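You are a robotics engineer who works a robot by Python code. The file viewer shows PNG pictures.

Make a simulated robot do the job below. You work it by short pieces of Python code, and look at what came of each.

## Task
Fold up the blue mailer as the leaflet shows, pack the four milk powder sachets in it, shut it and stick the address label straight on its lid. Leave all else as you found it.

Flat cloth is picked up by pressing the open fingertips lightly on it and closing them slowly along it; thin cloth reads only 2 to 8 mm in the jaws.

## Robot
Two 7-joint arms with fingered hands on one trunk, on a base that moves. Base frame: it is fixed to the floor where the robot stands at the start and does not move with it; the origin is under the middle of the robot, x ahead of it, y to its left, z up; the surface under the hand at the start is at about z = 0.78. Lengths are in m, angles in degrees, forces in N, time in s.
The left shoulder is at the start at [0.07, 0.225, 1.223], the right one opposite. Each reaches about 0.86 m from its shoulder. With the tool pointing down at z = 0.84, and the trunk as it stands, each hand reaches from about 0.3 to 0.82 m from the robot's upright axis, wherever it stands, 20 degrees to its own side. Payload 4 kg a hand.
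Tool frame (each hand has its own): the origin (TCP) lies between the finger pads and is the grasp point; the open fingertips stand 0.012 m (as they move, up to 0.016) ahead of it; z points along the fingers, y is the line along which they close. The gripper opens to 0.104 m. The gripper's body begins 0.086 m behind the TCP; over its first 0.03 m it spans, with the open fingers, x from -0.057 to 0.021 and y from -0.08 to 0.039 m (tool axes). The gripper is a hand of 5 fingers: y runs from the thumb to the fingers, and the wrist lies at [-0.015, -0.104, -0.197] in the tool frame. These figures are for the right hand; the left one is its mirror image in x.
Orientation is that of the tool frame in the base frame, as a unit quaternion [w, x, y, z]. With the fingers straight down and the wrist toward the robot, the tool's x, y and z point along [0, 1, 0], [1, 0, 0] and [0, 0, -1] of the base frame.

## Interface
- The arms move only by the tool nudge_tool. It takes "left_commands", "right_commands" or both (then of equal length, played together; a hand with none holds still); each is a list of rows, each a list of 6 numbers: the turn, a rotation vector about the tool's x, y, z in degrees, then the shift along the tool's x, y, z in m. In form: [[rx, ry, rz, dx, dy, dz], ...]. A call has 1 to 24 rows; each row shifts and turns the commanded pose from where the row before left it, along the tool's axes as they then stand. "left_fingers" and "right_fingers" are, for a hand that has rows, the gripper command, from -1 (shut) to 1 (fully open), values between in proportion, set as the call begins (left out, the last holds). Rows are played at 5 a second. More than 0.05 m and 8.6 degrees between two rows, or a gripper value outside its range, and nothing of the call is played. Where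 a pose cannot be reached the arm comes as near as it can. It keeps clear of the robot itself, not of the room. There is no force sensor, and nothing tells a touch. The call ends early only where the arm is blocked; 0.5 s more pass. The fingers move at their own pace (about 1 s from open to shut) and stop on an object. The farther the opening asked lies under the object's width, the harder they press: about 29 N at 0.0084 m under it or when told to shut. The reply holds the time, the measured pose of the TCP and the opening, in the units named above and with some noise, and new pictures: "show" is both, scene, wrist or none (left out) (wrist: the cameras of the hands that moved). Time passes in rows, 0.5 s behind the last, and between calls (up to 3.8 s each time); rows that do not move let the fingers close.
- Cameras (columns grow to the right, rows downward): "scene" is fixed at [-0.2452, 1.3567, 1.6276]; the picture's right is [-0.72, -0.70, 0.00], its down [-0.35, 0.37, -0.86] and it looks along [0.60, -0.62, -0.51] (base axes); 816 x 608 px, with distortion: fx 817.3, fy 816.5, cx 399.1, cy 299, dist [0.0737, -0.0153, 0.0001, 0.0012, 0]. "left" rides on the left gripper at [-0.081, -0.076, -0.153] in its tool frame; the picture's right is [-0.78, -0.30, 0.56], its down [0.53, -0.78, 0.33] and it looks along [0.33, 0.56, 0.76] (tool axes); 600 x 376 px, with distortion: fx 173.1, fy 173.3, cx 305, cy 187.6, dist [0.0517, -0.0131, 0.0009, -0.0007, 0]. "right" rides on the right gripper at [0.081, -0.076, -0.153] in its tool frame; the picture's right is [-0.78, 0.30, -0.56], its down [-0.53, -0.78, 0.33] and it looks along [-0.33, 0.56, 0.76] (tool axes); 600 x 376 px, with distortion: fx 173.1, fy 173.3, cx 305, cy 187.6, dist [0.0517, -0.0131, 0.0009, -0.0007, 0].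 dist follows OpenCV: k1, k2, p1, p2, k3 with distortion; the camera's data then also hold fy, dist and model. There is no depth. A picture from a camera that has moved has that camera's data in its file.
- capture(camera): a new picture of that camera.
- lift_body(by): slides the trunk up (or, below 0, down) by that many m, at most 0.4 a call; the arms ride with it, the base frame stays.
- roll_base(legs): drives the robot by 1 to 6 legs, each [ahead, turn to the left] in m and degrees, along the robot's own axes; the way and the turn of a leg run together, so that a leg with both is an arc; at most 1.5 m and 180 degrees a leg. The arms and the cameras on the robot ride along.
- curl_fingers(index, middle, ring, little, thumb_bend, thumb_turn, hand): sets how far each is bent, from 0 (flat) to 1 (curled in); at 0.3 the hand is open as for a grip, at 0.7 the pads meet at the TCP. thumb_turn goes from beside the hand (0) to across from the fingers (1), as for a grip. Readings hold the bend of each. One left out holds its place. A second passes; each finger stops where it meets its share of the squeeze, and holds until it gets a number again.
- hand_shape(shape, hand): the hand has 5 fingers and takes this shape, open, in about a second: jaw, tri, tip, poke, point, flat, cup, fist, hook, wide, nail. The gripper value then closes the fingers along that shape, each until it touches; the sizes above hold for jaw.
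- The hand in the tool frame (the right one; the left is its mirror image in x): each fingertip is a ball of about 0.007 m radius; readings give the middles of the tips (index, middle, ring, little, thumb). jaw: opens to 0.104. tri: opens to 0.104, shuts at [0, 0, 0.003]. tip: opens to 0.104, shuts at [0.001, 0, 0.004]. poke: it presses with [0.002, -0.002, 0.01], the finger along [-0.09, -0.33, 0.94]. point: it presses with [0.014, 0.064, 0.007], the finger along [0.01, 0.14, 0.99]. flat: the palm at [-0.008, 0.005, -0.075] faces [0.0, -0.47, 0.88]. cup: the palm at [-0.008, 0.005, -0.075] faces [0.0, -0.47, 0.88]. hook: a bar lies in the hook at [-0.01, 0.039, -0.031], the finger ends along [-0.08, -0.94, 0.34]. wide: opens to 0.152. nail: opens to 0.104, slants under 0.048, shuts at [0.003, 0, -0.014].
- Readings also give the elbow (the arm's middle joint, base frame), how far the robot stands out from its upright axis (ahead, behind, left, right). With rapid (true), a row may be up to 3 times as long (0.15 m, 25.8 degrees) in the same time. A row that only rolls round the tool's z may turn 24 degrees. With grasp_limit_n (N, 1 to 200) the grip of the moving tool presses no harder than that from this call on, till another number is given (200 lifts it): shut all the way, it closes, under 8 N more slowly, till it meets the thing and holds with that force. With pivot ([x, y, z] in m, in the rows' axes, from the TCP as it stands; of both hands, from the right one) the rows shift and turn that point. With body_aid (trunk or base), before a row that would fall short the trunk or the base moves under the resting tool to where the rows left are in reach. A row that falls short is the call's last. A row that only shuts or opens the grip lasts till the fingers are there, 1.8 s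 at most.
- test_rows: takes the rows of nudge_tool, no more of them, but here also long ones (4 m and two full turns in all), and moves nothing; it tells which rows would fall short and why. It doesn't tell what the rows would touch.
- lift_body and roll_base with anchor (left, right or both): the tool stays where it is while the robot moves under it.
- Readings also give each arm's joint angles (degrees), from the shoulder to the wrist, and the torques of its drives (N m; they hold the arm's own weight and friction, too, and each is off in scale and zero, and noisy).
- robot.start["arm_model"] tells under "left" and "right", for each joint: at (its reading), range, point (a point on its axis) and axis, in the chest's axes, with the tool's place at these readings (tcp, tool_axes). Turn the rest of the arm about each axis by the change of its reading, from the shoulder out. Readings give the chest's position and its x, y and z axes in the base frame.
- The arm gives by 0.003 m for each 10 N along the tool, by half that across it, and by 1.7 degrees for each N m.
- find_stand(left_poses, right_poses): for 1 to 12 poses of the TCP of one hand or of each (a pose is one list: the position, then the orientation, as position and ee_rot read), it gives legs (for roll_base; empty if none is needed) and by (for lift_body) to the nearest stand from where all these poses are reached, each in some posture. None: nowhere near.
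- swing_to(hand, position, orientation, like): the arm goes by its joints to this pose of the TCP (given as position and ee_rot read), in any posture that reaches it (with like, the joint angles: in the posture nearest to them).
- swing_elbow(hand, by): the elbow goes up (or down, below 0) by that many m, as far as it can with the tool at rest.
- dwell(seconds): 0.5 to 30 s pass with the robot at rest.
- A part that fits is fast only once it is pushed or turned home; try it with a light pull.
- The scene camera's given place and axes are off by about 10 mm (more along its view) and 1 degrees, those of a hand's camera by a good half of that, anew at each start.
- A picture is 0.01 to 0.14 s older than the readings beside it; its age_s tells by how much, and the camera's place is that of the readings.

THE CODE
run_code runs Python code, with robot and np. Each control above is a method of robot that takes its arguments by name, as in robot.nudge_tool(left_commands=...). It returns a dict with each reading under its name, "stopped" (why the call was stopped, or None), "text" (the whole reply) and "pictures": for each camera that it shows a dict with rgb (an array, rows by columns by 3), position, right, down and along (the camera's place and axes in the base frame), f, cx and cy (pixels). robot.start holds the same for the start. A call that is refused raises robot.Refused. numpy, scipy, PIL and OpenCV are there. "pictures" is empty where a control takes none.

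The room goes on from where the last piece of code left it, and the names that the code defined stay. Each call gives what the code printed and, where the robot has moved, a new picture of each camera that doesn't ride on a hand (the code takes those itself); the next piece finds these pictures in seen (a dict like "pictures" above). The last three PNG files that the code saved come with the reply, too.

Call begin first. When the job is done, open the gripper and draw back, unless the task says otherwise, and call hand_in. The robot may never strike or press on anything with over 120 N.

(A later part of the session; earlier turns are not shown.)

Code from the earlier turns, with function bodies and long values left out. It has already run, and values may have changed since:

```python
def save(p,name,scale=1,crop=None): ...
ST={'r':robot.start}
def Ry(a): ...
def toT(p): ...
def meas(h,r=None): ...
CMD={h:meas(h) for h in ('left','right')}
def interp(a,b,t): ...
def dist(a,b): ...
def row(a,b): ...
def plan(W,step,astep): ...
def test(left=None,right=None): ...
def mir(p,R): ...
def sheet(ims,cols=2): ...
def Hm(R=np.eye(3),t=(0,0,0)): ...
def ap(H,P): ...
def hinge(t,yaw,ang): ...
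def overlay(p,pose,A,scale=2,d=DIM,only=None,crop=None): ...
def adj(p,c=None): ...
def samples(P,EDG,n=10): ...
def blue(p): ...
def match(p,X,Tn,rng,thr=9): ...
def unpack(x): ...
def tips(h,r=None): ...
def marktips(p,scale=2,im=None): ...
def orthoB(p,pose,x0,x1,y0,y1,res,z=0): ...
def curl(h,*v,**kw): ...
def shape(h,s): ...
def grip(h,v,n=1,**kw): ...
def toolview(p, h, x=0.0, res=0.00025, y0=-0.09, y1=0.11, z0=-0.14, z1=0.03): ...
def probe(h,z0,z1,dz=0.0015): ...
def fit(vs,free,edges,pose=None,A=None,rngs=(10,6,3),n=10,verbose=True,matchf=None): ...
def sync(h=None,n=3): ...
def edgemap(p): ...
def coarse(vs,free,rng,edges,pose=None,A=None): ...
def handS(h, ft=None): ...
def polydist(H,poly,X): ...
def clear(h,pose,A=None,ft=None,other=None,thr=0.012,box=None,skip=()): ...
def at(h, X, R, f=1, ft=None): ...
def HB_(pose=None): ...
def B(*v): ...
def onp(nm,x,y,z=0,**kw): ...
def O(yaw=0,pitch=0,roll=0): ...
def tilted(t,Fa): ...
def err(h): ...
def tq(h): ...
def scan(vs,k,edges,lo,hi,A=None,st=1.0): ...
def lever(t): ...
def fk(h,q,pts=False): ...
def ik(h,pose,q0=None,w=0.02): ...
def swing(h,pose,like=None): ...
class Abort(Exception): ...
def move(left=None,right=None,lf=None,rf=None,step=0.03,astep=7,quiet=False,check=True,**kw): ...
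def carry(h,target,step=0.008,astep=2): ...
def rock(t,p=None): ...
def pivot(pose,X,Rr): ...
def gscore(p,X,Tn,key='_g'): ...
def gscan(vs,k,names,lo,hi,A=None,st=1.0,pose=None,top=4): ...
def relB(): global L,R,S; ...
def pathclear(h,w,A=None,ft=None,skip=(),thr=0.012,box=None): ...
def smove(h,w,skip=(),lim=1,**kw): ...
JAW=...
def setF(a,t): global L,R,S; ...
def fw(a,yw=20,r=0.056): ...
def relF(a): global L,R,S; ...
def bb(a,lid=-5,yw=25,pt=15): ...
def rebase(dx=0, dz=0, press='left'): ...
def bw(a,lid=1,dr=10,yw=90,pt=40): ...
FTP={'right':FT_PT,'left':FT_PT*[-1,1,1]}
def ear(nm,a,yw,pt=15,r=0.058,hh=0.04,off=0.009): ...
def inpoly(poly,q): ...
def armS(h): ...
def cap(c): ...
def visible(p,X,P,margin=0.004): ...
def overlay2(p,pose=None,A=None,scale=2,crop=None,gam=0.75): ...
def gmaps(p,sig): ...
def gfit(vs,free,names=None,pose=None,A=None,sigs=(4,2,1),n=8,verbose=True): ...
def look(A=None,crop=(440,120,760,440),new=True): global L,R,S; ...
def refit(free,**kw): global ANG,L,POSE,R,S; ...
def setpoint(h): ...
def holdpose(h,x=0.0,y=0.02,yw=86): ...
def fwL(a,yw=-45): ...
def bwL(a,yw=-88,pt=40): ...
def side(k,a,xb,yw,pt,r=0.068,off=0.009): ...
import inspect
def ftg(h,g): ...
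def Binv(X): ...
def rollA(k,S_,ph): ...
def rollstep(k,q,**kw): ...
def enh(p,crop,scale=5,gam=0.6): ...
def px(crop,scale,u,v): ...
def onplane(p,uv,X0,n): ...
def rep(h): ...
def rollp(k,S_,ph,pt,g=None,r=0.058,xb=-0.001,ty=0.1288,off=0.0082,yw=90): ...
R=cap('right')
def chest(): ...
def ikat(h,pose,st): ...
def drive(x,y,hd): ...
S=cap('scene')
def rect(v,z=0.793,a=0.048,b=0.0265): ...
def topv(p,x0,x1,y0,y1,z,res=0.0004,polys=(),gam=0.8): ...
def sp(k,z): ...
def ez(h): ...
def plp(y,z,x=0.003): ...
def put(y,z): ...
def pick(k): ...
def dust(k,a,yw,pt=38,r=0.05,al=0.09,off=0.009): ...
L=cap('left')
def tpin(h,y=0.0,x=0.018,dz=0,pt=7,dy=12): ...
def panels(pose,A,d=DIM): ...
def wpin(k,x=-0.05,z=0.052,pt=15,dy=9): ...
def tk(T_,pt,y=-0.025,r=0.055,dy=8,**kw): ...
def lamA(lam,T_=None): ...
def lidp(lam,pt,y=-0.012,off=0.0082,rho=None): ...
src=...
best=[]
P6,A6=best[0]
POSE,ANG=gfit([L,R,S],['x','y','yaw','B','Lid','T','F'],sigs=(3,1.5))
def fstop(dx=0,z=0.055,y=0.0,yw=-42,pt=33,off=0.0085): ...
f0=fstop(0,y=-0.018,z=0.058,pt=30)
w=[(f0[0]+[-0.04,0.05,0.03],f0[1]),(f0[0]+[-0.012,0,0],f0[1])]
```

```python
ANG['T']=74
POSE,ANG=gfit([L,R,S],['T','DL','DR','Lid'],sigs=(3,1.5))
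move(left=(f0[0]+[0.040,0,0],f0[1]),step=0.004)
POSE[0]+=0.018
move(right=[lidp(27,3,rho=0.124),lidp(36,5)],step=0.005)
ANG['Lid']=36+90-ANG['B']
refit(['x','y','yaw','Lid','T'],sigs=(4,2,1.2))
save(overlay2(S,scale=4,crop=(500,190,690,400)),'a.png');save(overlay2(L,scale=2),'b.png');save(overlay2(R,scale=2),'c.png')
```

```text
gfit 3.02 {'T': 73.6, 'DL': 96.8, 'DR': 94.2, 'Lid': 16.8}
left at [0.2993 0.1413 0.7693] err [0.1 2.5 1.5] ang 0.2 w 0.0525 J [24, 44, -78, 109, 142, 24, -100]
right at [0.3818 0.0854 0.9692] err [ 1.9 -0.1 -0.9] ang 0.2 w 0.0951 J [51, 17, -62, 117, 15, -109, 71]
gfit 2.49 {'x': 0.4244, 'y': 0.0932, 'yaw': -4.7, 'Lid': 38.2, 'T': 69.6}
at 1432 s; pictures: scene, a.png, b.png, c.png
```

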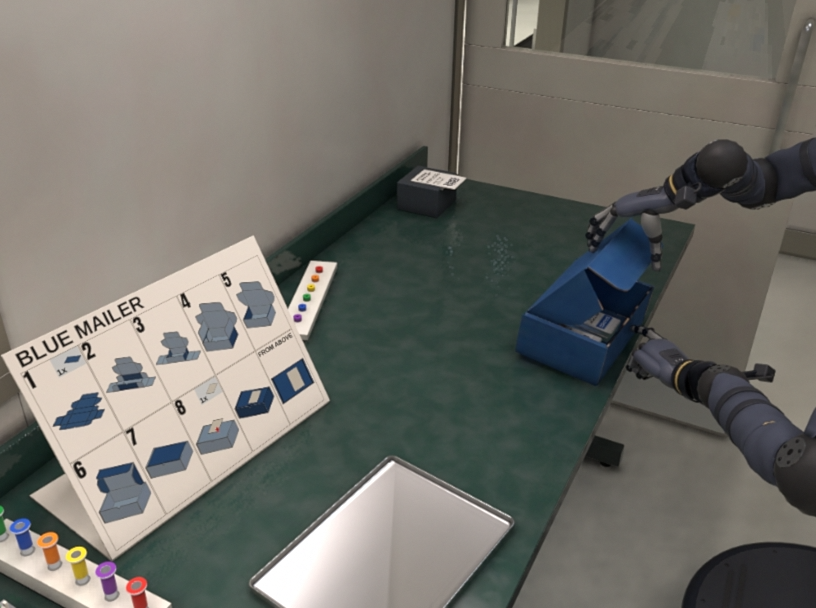

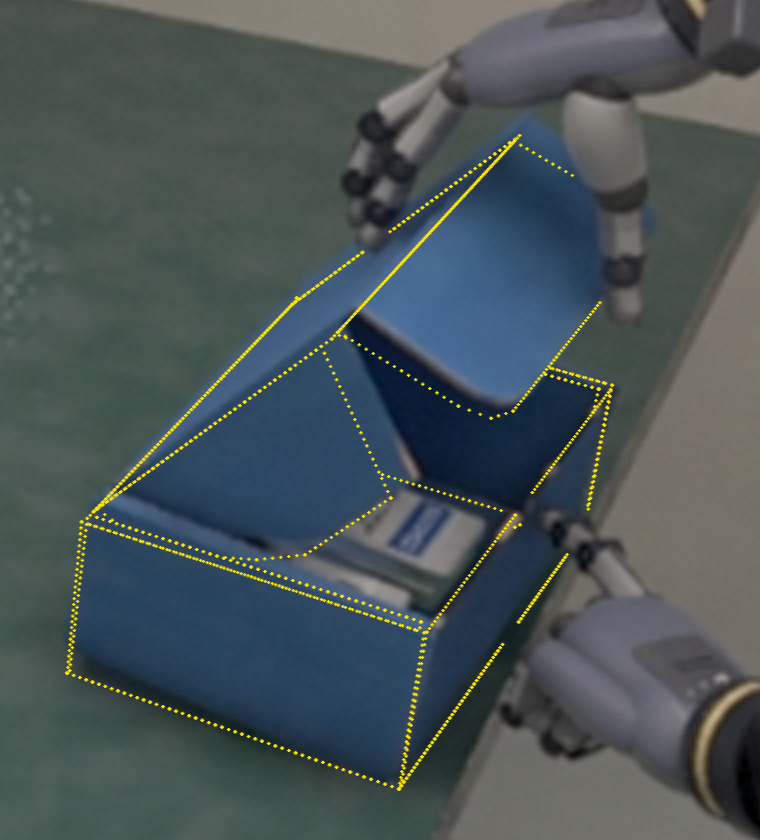

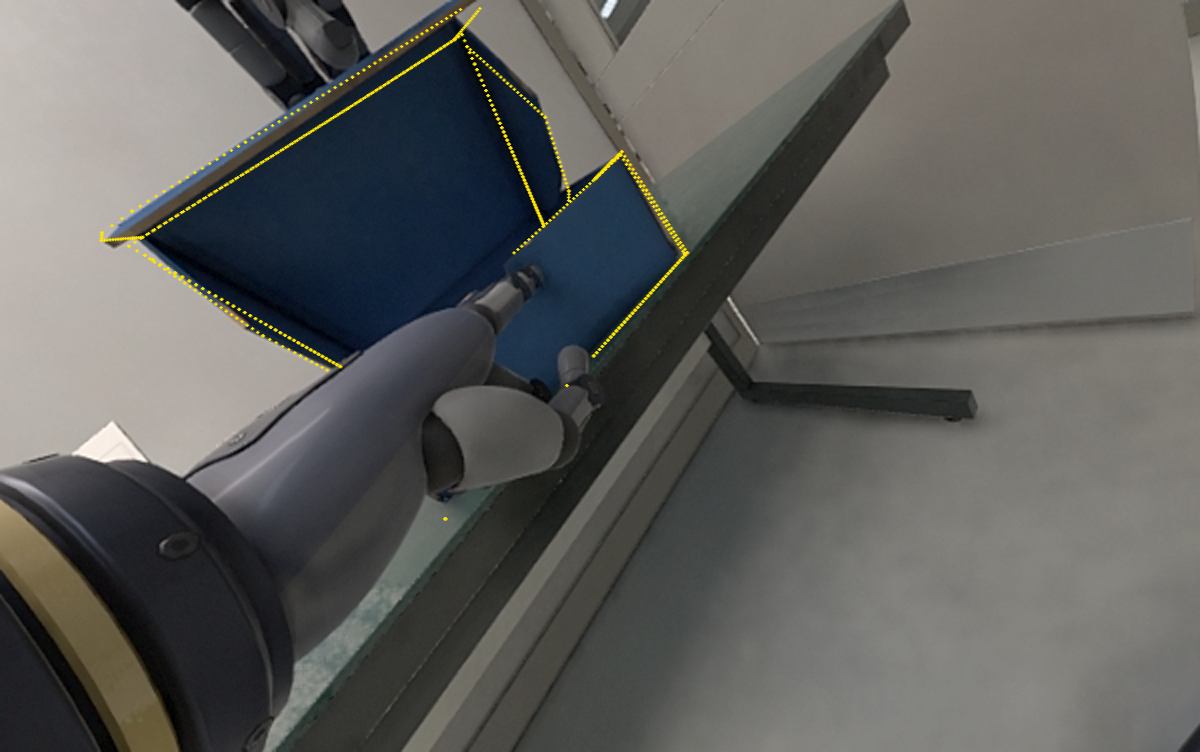

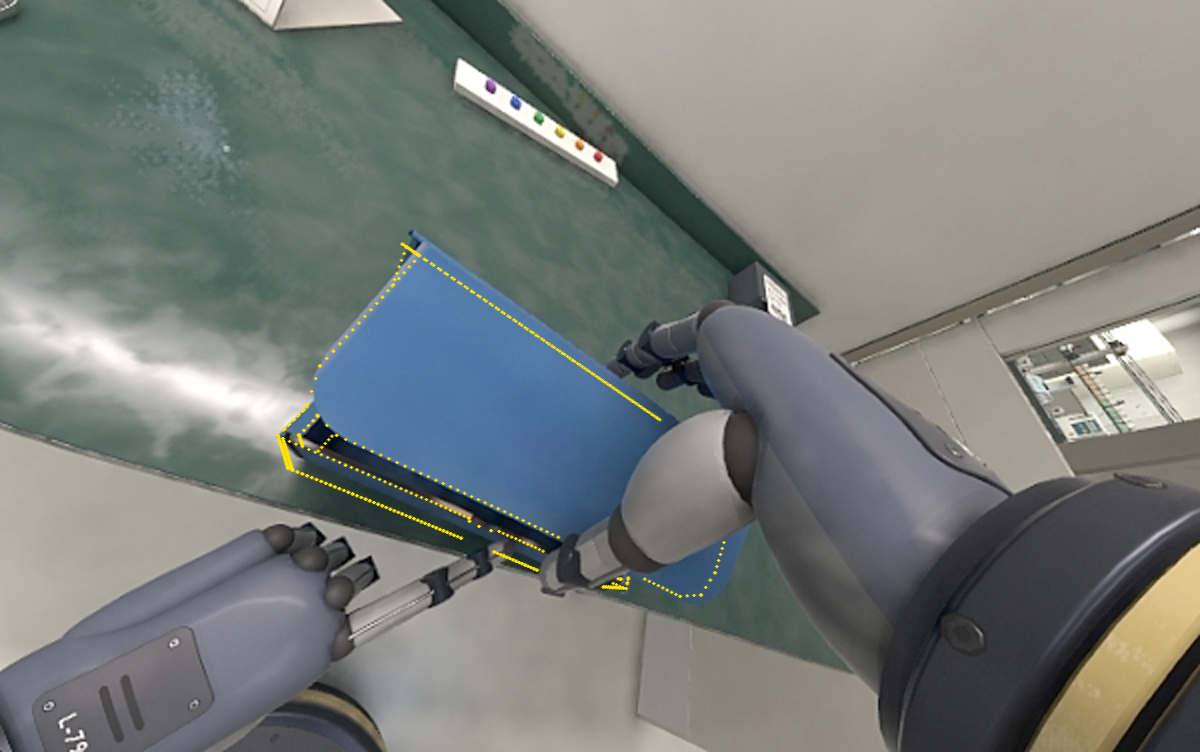

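```python
P6,A6=gfit6([L,R,S],['x','y','z','yaw','tilt','Lid','T'],pose=[0.426,0.0932,0.788,-4.7,-4.5,0],A=dict(ANG,Lid=32,T=73),sigs=(3,2,1.2))
save(overlay2(S,pose=P6,A=A6,scale=4,crop=(500,190,690,400)),'a.png')
save(np.hstack([enh(L,(40,80,200,200),5,0.5),enh(L,(210,0,370,120),5,0.5)]),'b.png')
HL=panels(P6,A6)['Lid'][0]; print(np.round(ap(np.linalg.inv(HL),tips('right')),4))
```

```text
gfit 2.74 {'x': 0.429, 'y': 0.092, 'z': 0.7869, 'yaw': -4.9, 'tilt': -4.1, 'Lid': 35.8, 'T': 76.5}
[[ 0.1148 -0.0048 -0.0138]
 [ 0.1106 -0.0204 -0.0195]
 [ 0.1129 -0.0361 -0.0226]
 [ 0.1294 -0.0531 -0.032 ]
 [ 0.1819 -0.0118  0.0747]]
at 1432 s; pictures: a.png, b.png
```

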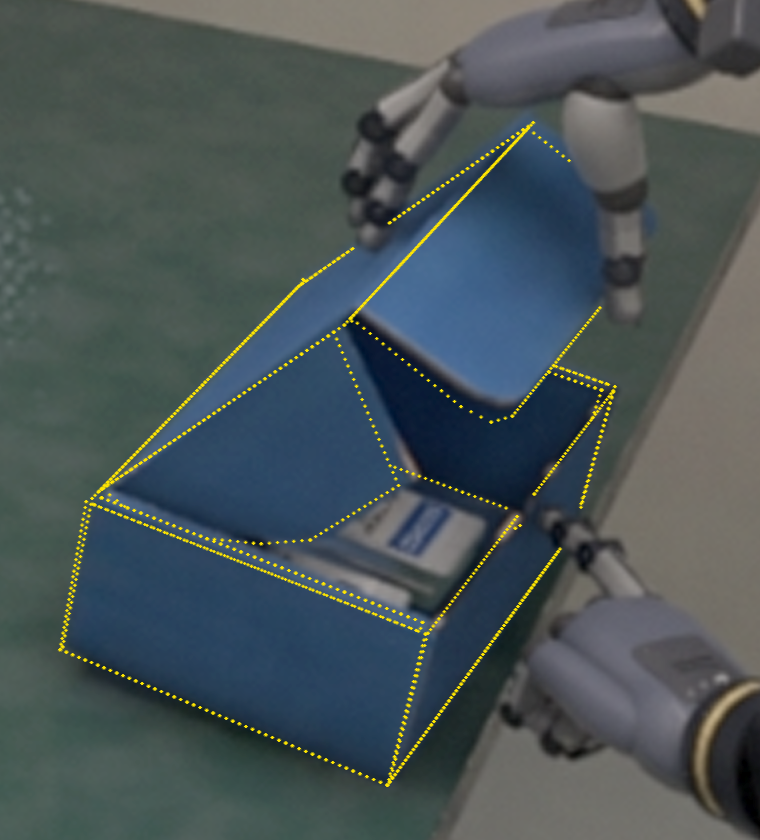

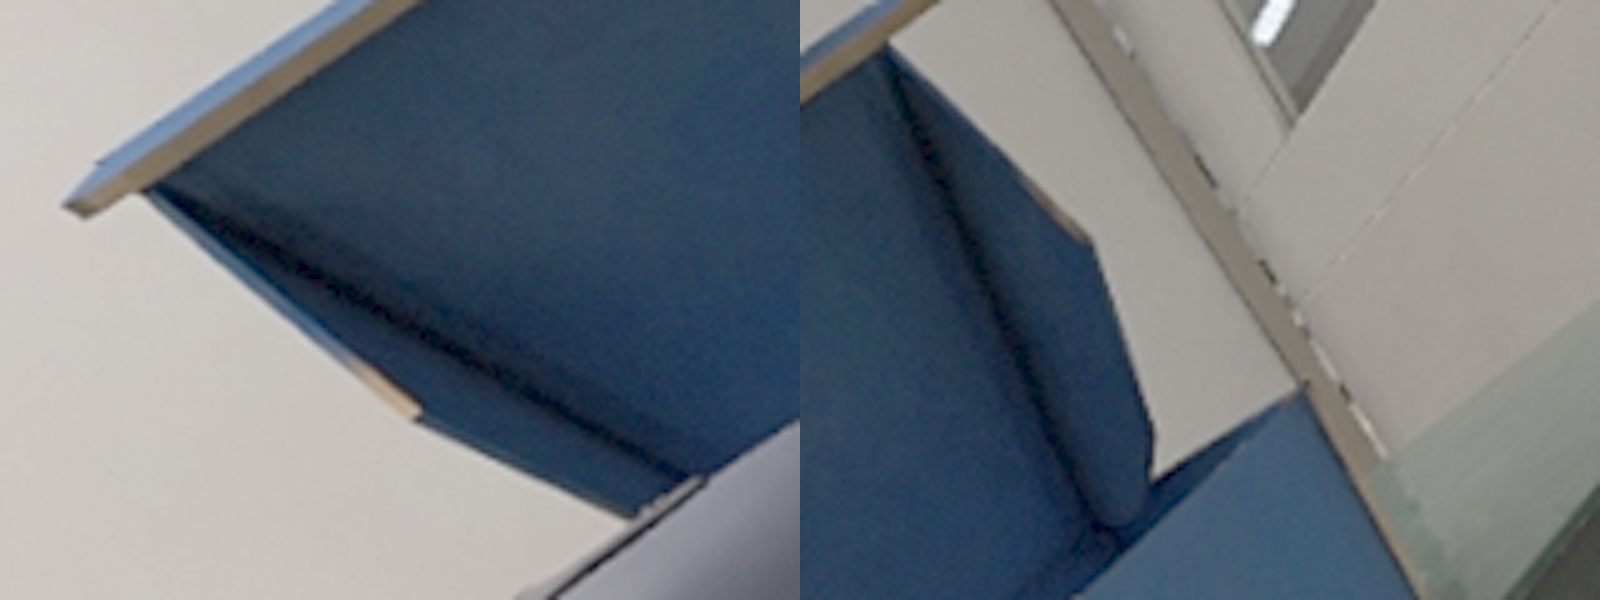

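```python
print(ST['r']['right_fingertips'],ez('right'))
POSE=np.array([0.431,0.0925,0.782,-4.8]); ANG['T']=74
move(right=[lidp(43,8,rho=0.122),lidp(50,12,rho=0.122)],step=0.005)
ANG['Lid']=50+90-ANG['B']
L=cap('left');R=cap('right');S=cap('scene')
P6,A6=gfit6([L,R,S],['x','y','z','yaw','tilt','Lid','T'],pose=list(POSE)+[0,0],A=ANG,sigs=(3,2,1.2))
save(overlay2(S,pose=P6,A=A6,scale=4,crop=(500,190,690,400)),'a.png');save(overlay2(L,pose=P6,A=A6,scale=2),'b.png');save(overlay2(R,pose=P6,A=A6,scale=2),'c.png')
HL=panels(P6,A6)['Lid'][0]; print(np.round(ap(np.linalg.inv(HL),tips('right')),4))
```

```text
[[0.005, 0.052, 0.0037], [-0.0107, 0.0588, 0.0037], [-0.0264, 0.0597, 0.0001], [-0.0434, 0.0574, -0.0188], [-0.0002, -0.0591, 0.0011]] [ 1.9 -0.1 -0.9]
right at [0.3603 0.087  0.9398] err [ 1.   0.2 -0.2] ang 0.4 w 0.0943 J [47, 19, -71, 121, 2, -108, 77]
gfit 3.08 {'x': 0.4317, 'y': 0.0887, 'z': 0.7834, 'yaw': -10.7, 'tilt': -1.0, 'Lid': 51.6, 'T': 72.5}
[[ 0.1247 -0.0047 -0.006 ]
 [ 0.1175 -0.0198 -0.0152]
 [ 0.1183 -0.0355 -0.0191]
 [ 0.1326 -0.053  -0.0309]
 [ 0.1977 -0.0209  0.0719]]
at 1438 s; pictures: scene, a.png, b.png, c.png
```

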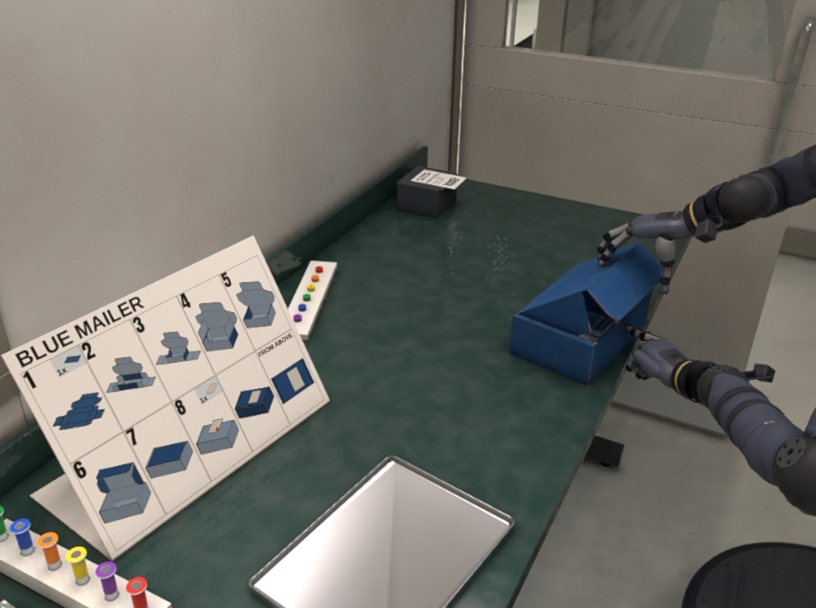

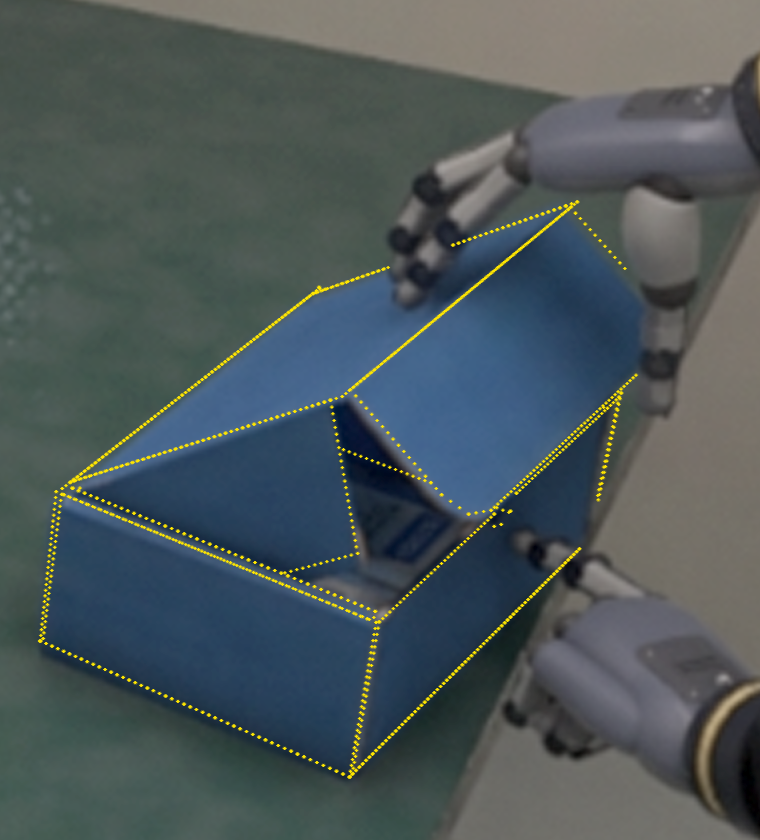

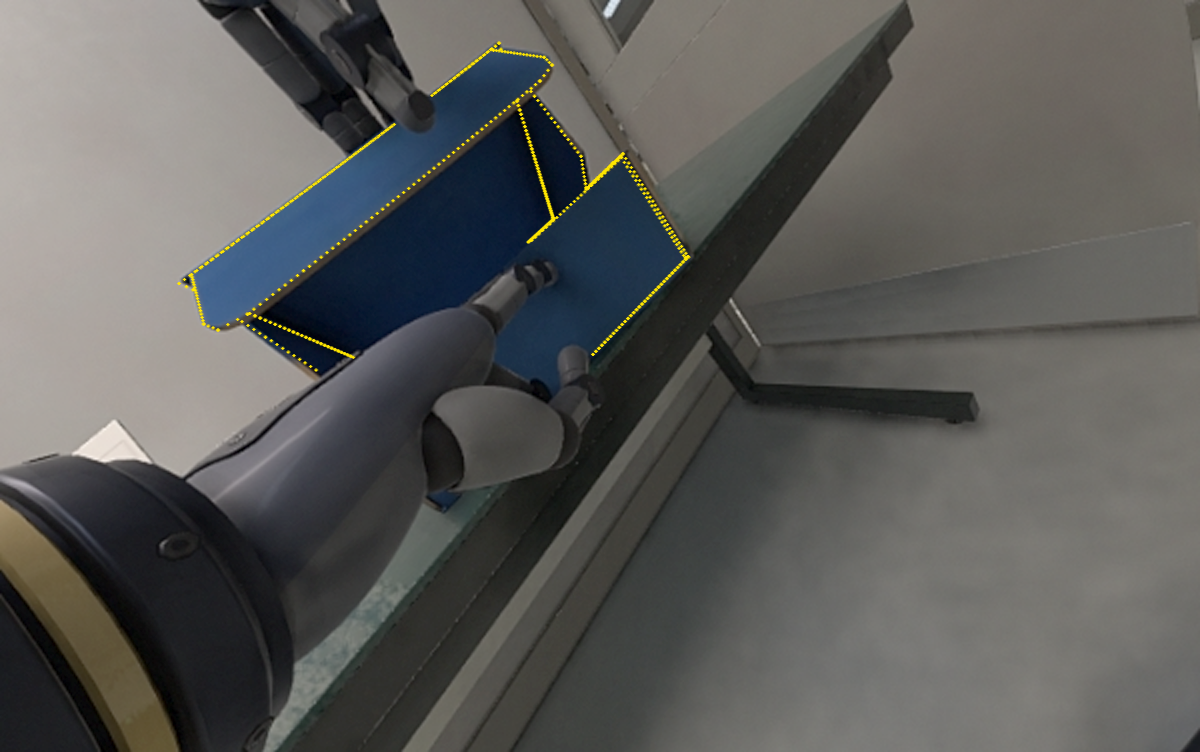

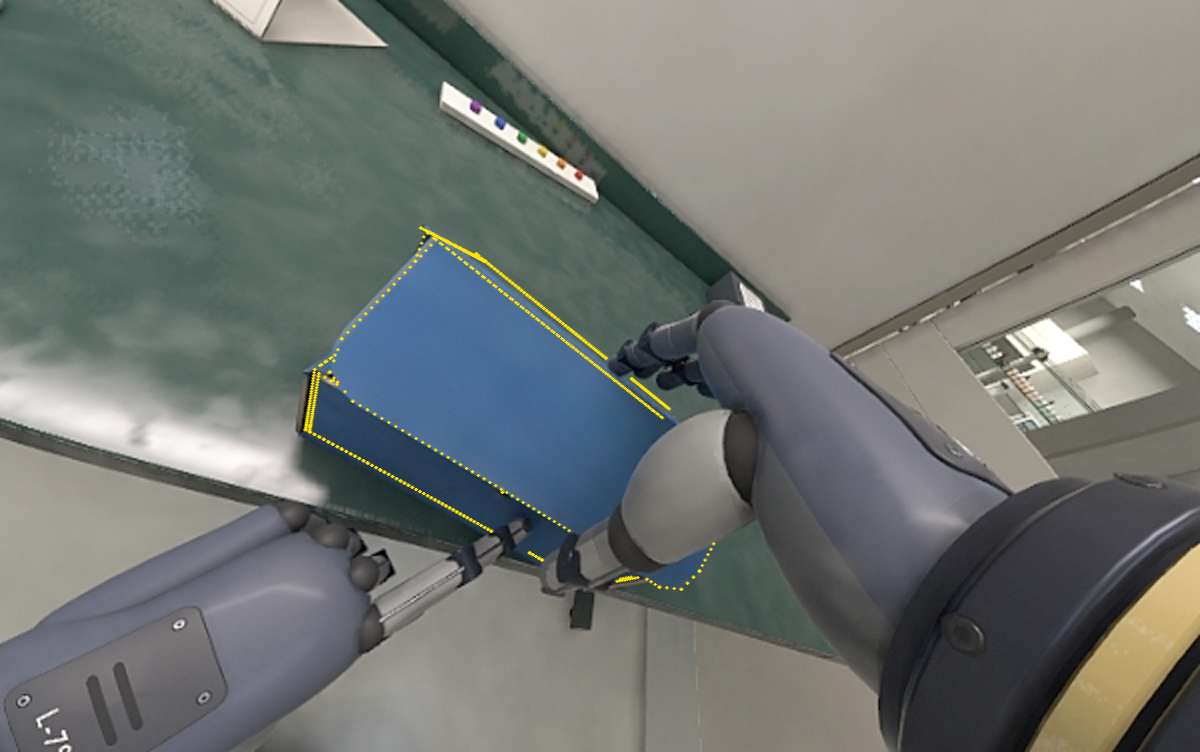

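```python
POSE=np.array([0.4317,0.0887,0.782,-10.7]); ANG.update(Lid=51.6,T=72.5)
def tuckp(lam,T_,y=0.006,r=0.047,yw=-42,pt=24,off=0.0085):
    X=onp('T',r,y,-off,Lid=lam+90-ANG['B'],T=T_); return at('left',X,O(yw,pt),0,FTP['left'])
def fat(x,y,z,yw=-42,pt=28): return at('left',B(x,y,z),O(yw,pt),0,FTP['left'])
w=[fat(-0.105,-0.01,0.06),fat(-0.122,0.025,0.085),fat(-0.122,0.028,0.155),tuckp(52.6,58,y=0.012)]
print(pathclear('left',w,thr=0.015))
test(left=w+[tuckp(54,95),tuckp(68,100)])
smove('left',w,step=0.015)
refit(['x','y','yaw','Lid','T'],sigs=(3,2,1.2))
save(overlay2(S,scale=4,crop=(500,190,690,400)),'a.png');save(overlay2(L,scale=2),'b.png');save(overlay2(R,scale=2),'c.png')
HL=panels(POSE,ANG)['Lid'][0]; print(np.round(ap(np.linalg.inv(HL),tips('right')),4))
```

```text
{'F': ('idxT', 4, 0.0), 'hand': ('idx2', 'th1', 18, 1.0)}
every row is in reach
left fingertips at the last pose, as now bent (base frame): [[0.31, 0.203, 0.875], [0.223, 0.27, 0.862], [0.225, 0.286, 0.866], [0.229, 0.298, 0.87], [0.252, 0.225, 0.848]]
near {'F': ('idxT', 4, 0.0), 'hand': ('idx2', 'th1', 18, 1.0)}
left at [0.2965 0.1806 0.8822] err [ 1.4  1.7 -0.4] ang 0.2 w 0.0511 J [68, 56, -113, 130, 163, 38, -93]
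gfit 2.76 {'x': 0.4318, 'y': 0.0899, 'yaw': -9.6, 'Lid': 52.6, 'T': 71.0}
[[ 0.1264 -0.0048 -0.0077]
 [ 0.1199 -0.0206 -0.0166]
 [ 0.1209 -0.0362 -0.0204]
 [ 0.1355 -0.0537 -0.032 ]
 [ 0.2002 -0.0193  0.0703]]
at 1444 s; pictures: scene, a.png, b.png, c.png
```

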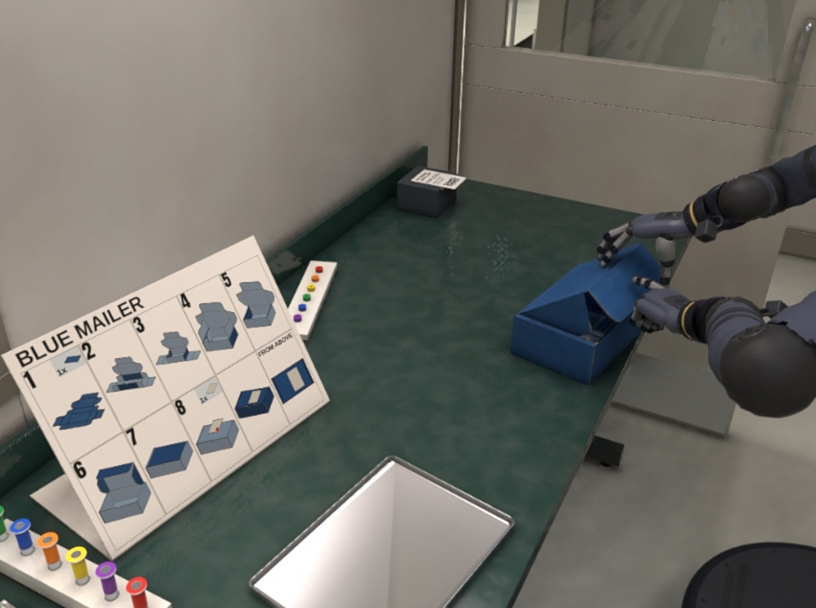

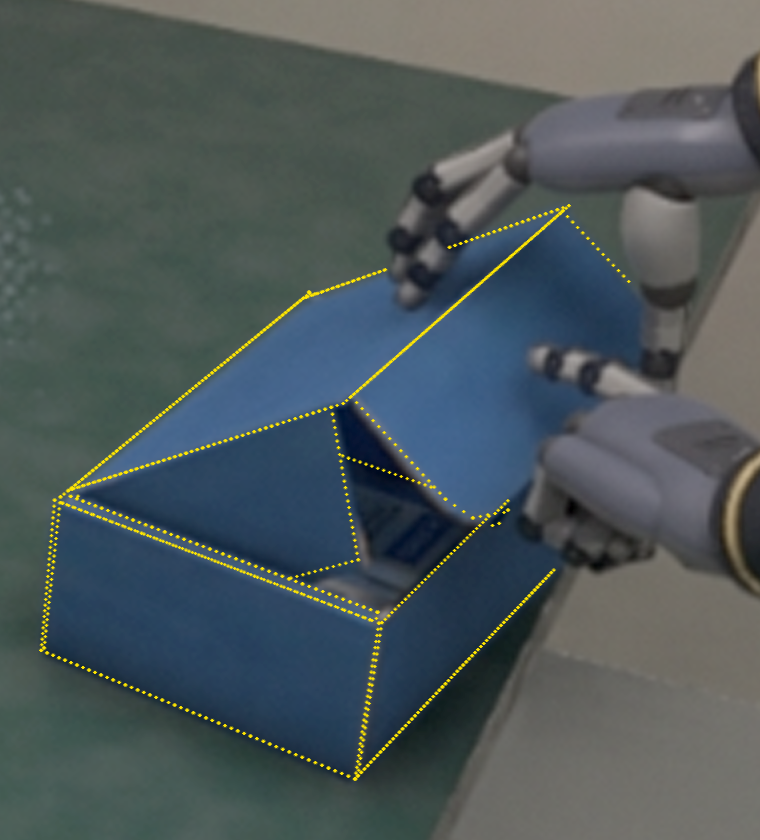

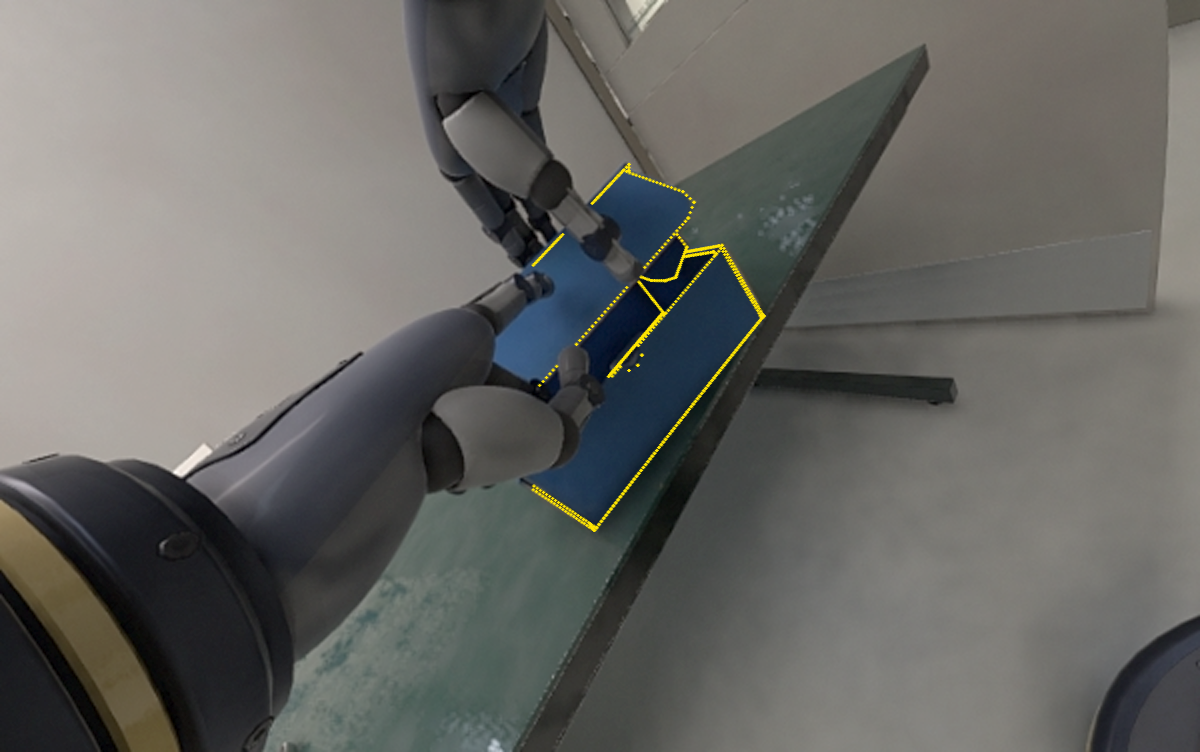

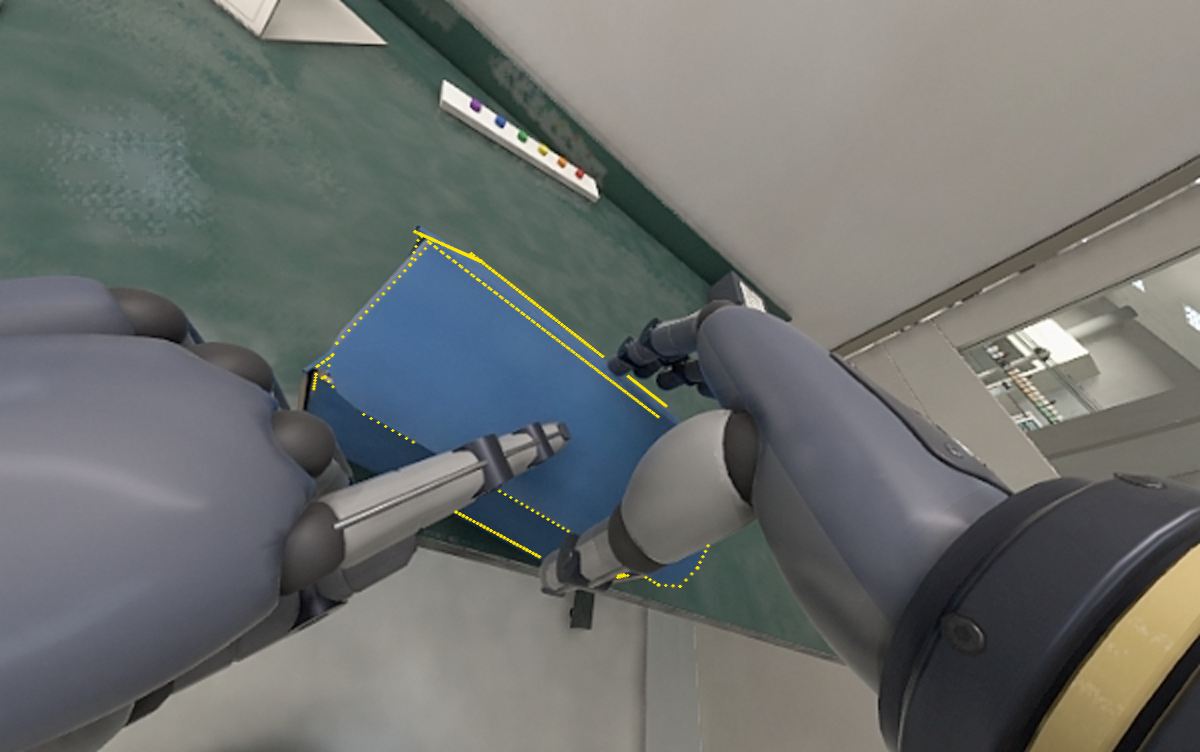

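```python
POSE=np.array([0.4318,0.0893,0.782,-10.2]); ANG.update(Lid=52.2)
HL=panels(POSE,ANG)['Lid'][0]; p,R_=CMD['right']
q0=ap(np.linalg.inv(HL),p+R_@JAW['right'][1])[0]; print(q0)
def rpose(lam,pt,yw,drho=0,dz=0):
    X=onp('Lid',q0[0]+drho,q0[1],q0[2]+dz,Lid=lam+90-ANG['B']); return at('right',X,O(yw,pt),1,JAW['right'])
lam0=ANG['Lid']+ANG['B']-90
rs=[rpose(lam0,12,-5.5),rpose(lam0+1,14,-7),rpose(lam0+3,16,-8)]
ls=[tuckp(lam0,74,y=0.008),tuckp(lam0+1,88,y=0.006),tuckp(lam0+3,103,y=0.006)]
for a,b in zip(ls,rs): print(clear('left',a,ft=FTP['left'],other=(b,None),skip=('T',)))
move(left=ls,right=rs,step=0.005)
ANG.update(Lid=ANG['Lid']+3,T=100)
refit(['x','y','yaw','Lid','T'],sigs=(3,2,1.2))
print('tip',np.round(Binv(np.array([onp('T',0.074,y,0) for y in (-0.08,0.08)])),4),'wall',np.round(Binv(onp('F',0.08,0,0)),4))
save(overlay2(S,scale=4,crop=(500,190,690,400)),'a.png');save(overlay2(L,scale=2),'b.png');save(overlay2(R,scale=2),'c.png')
```

```text
[ 0.1207 -0.021  -0.0155]
{}
{}
{}
left at [0.3112 0.1711 0.8449] err [0.7 1.2 2.3] ang 0.3 w 0.0527 J [63, 51, -111, 123, 158, 36, -90]
right at [0.3575 0.0907 0.9302] err [ 0.7  0.  -1. ] ang 0.3 w 0.0974 J [46, 17, -74, 120, -4, -110, 80]
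gfit 2.81 {'x': 0.4437, 'y': 0.086, 'yaw': -10.8, 'Lid': 57.0, 'T': 89.0}
tip [[-0.0915 -0.08    0.0994]
 [-0.0915  0.08    0.0994]] wall [[-0.0778  0.      0.08  ]]
at 1450 s; pictures: scene, a.png, b.png, c.png
```

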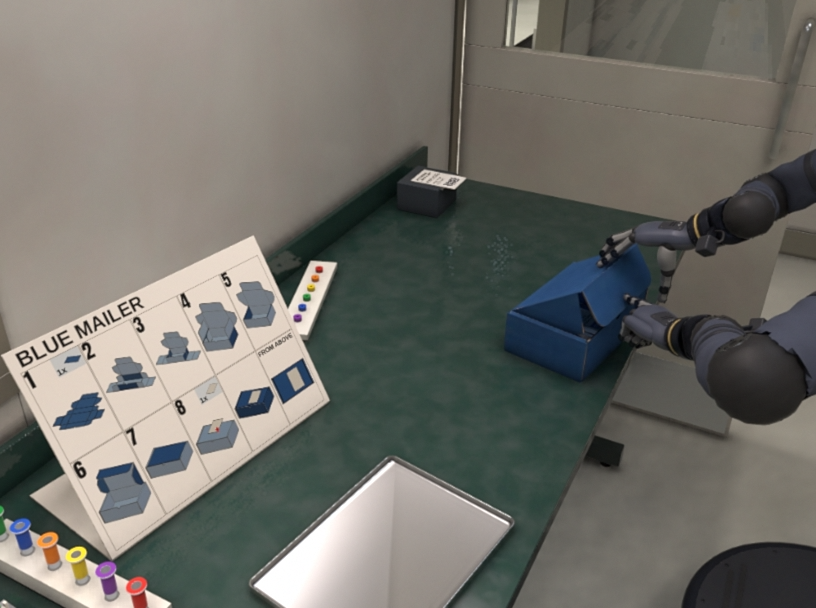

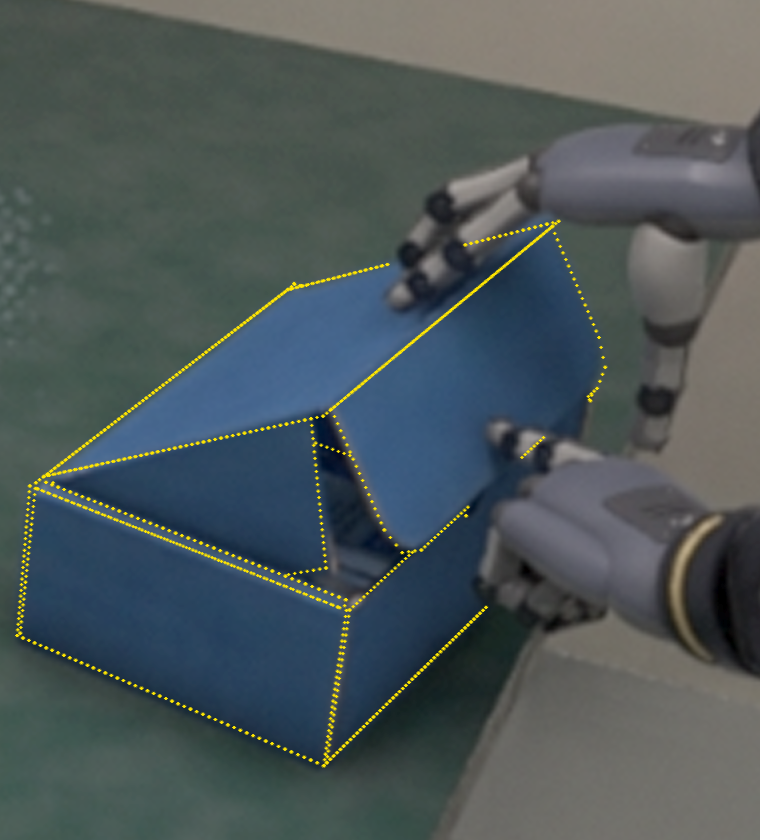

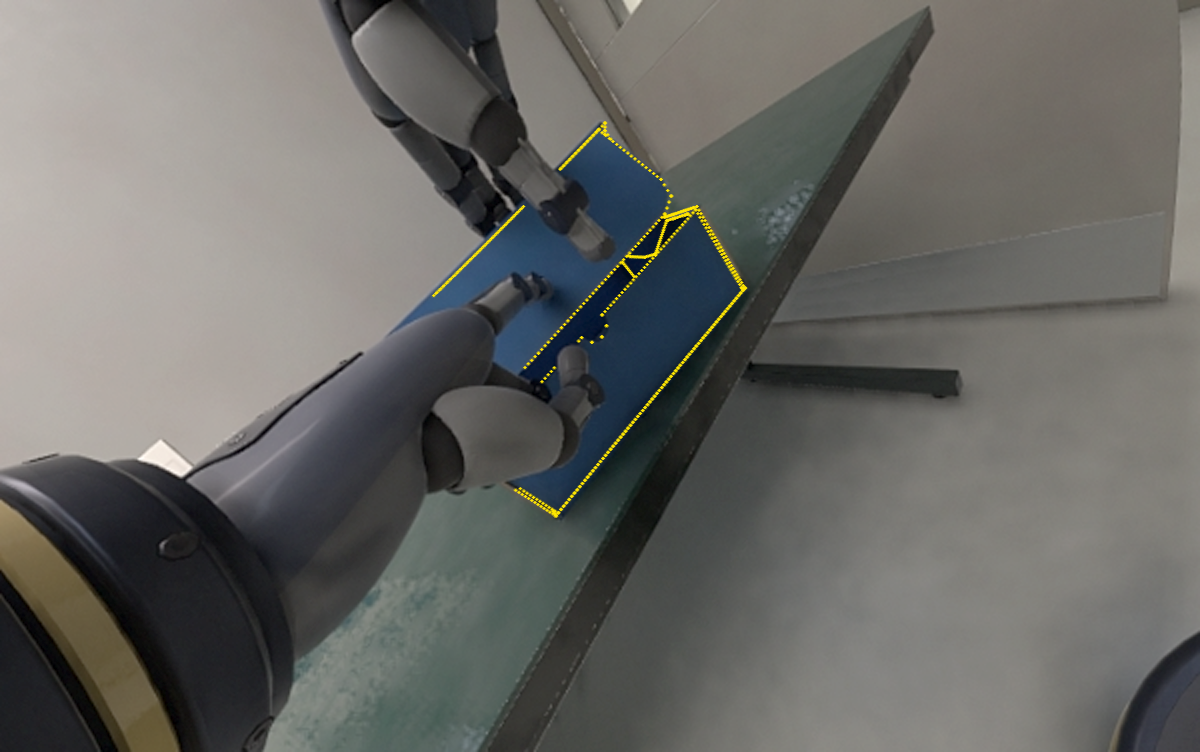

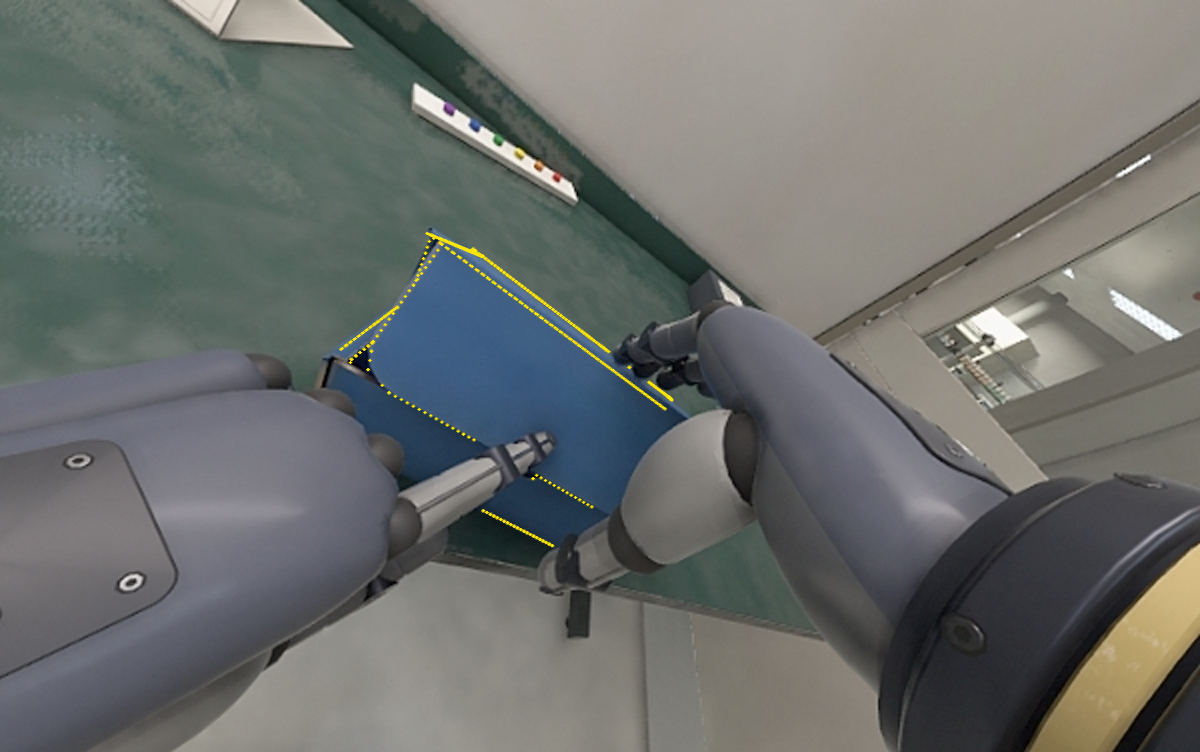

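```python
def inT(h,nm): return np.round(ap(np.linalg.inv(panels(POSE,ANG)[nm][0]),tips(h)),4)
print(inT('right','Lid'),inT('left','T')[0])
lam0=ANG['Lid']+ANG['B']-90
def rp2(lam,rho,pt,yw=None,y=-0.021,off=0.0082):
    X=onp('Lid',rho,y,-off,Lid=lam+90-ANG['B']); return at('right',X,O(POSE[3] if yw is None else yw,pt),1,JAW['right'])
for rho,pt in ((0.115,14),(0.10,12),(0.09,12)):
    p=rp2(lam0,rho,pt); print(rho,clear('right',p,ft=JAW['right'],other=meas('left'),thr=0.02),ikat('right',p,chest()))
    test(right=p)
```

```text
[[ 0.1311 -0.003  -0.0116]
 [ 0.1296 -0.0196 -0.0119]
 [ 0.1311 -0.0353 -0.0154]
 [ 0.146  -0.0525 -0.0268]
 [ 0.2109 -0.0143  0.074 ]] [ 0.0476  0.008  -0.0103]
0.115 {'Lid': ('midT', 0), 'hand': ('th2', 'idx1', 18)} ([25, 6, -53, 117, -23, -104, 57], 0.0)
every row is in reach
right fingertips at the last pose, as now bent (base frame): [[0.387, 0.198, 0.932], [0.39, 0.182, 0.93], [0.389, 0.166, 0.934], [0.384, 0.149, 0.952], [0.273, 0.183, 0.904]]
0.1 {'Lid': ('midT', 0), 'hand': ('th2', 'idx2', 12)} ([26, 6, -52, 114, -20, -103, 57], 0.0)
every row is in reach
right fingertips at the last pose, as now bent (base frame): [[0.399, 0.199, 0.923], [0.402, 0.183, 0.922], [0.402, 0.167, 0.926], [0.398, 0.15, 0.944], [0.285, 0.184, 0.9]]
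0.09 {'Lid': ('midT', 0), 'T': ('thT', 17), 'hand': ('th2', 'idx2', 8)} ([26, 7, -51, 113, -19, -101, 57], 0.0)
every row is in reach
right fingertips at the last pose, as now bent (base frame): [[0.408, 0.2, 0.917], [0.41, 0.183, 0.917], [0.411, 0.167, 0.921], [0.406, 0.151, 0.939], [0.294, 0.184, 0.895]]
at 1453 s; pictures: scene
```

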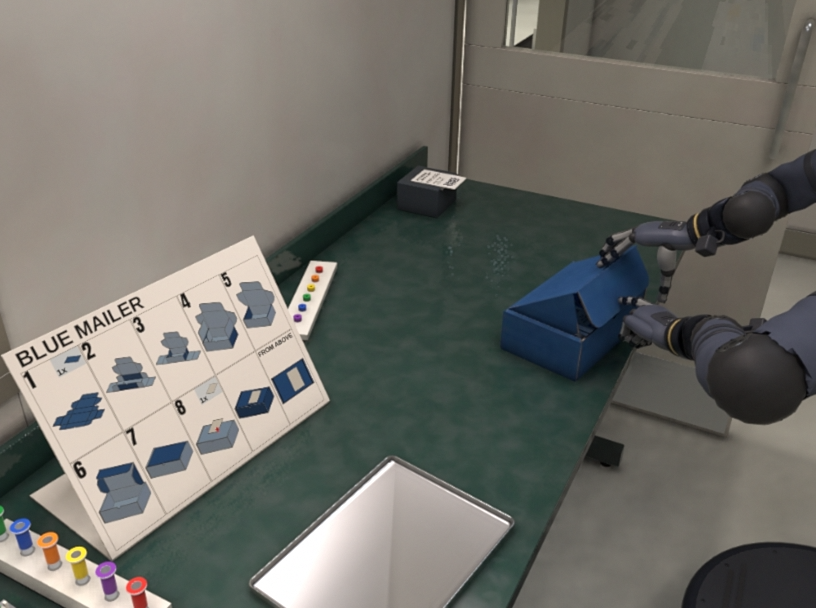

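```python
POSE=np.array([0.450,0.084,0.782,-13.0]); ANG.update(T=85)
refit(['x','y','yaw','Lid','T'],sigs=(4,2,1.2))
lam0=ANG['Lid']+ANG['B']-90
print(inT('right','Lid')[:2],inT('left','T')[0])
p=rp2(lam0-1,0.112,14); print(clear('right',p,ft=JAW['right'],other=meas('left'),thr=0.02))
smove('right',[rp2(lam0-1,0.125,15,off=0.011),p],skip=('Lid',),step=0.008)
w=[tuckp(lam0-1,62,y=0.02),fat(-0.125,0.06,0.16),(np.array([0.30,0.30,0.87]),O(-55,25))]
smove('left',w,skip=('T',),step=0.015)
ANG['T']=74; ANG['Lid']-=1
refit(['x','y','yaw','Lid','T'],sigs=(4,2,1.2))
print(inT('right','Lid')[:2],inT('right','T')[4])
save(overlay2(S,scale=4,crop=(490,190,690,400)),'a.png');save(overlay2(L,scale=2),'b.png');save(overlay2(R,scale=2),'c.png')
```

```text
gfit 2.89 {'x': 0.449, 'y': 0.0865, 'yaw': -12.2, 'Lid': 58.0, 'T': 81.1}
[[ 0.1352 -0.0053 -0.0113]
 [ 0.1333 -0.0219 -0.0118]] [ 0.0493  0.0043 -0.009 ]
{'Lid': ('midT', 2), 'hand': ('th2', 'idx1', 11)}
near {'T': ('idxT', 10, 0.0), 'hand': ('th2', 'idx1', 11, 1.0)}
right at [0.3753 0.0927 0.9187] err [-0.2  0.3 -0.8] ang 0.3 w 0.0973 J [45, 15, -72, 114, -3, -109, 81]
near {'hand': ('idx1', 'th2', 10, 0.0)}
left at [0.3013 0.3011 0.8689] err [ 1.3  1.1 -1.1] ang 0.3 w 0.0517 J [42, 76, -79, 117, 136, -9, -79]
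gfit 2.94 {'x': 0.4505, 'y': 0.0872, 'yaw': -12.3, 'Lid': 58.0, 'T': 74.8}
[[ 0.113  -0.0042 -0.0088]
 [ 0.1125 -0.0212 -0.0079]] [ 0.0834 -0.0104 -0.0269]
at 1463 s; pictures: scene, a.png, b.png, c.png
```

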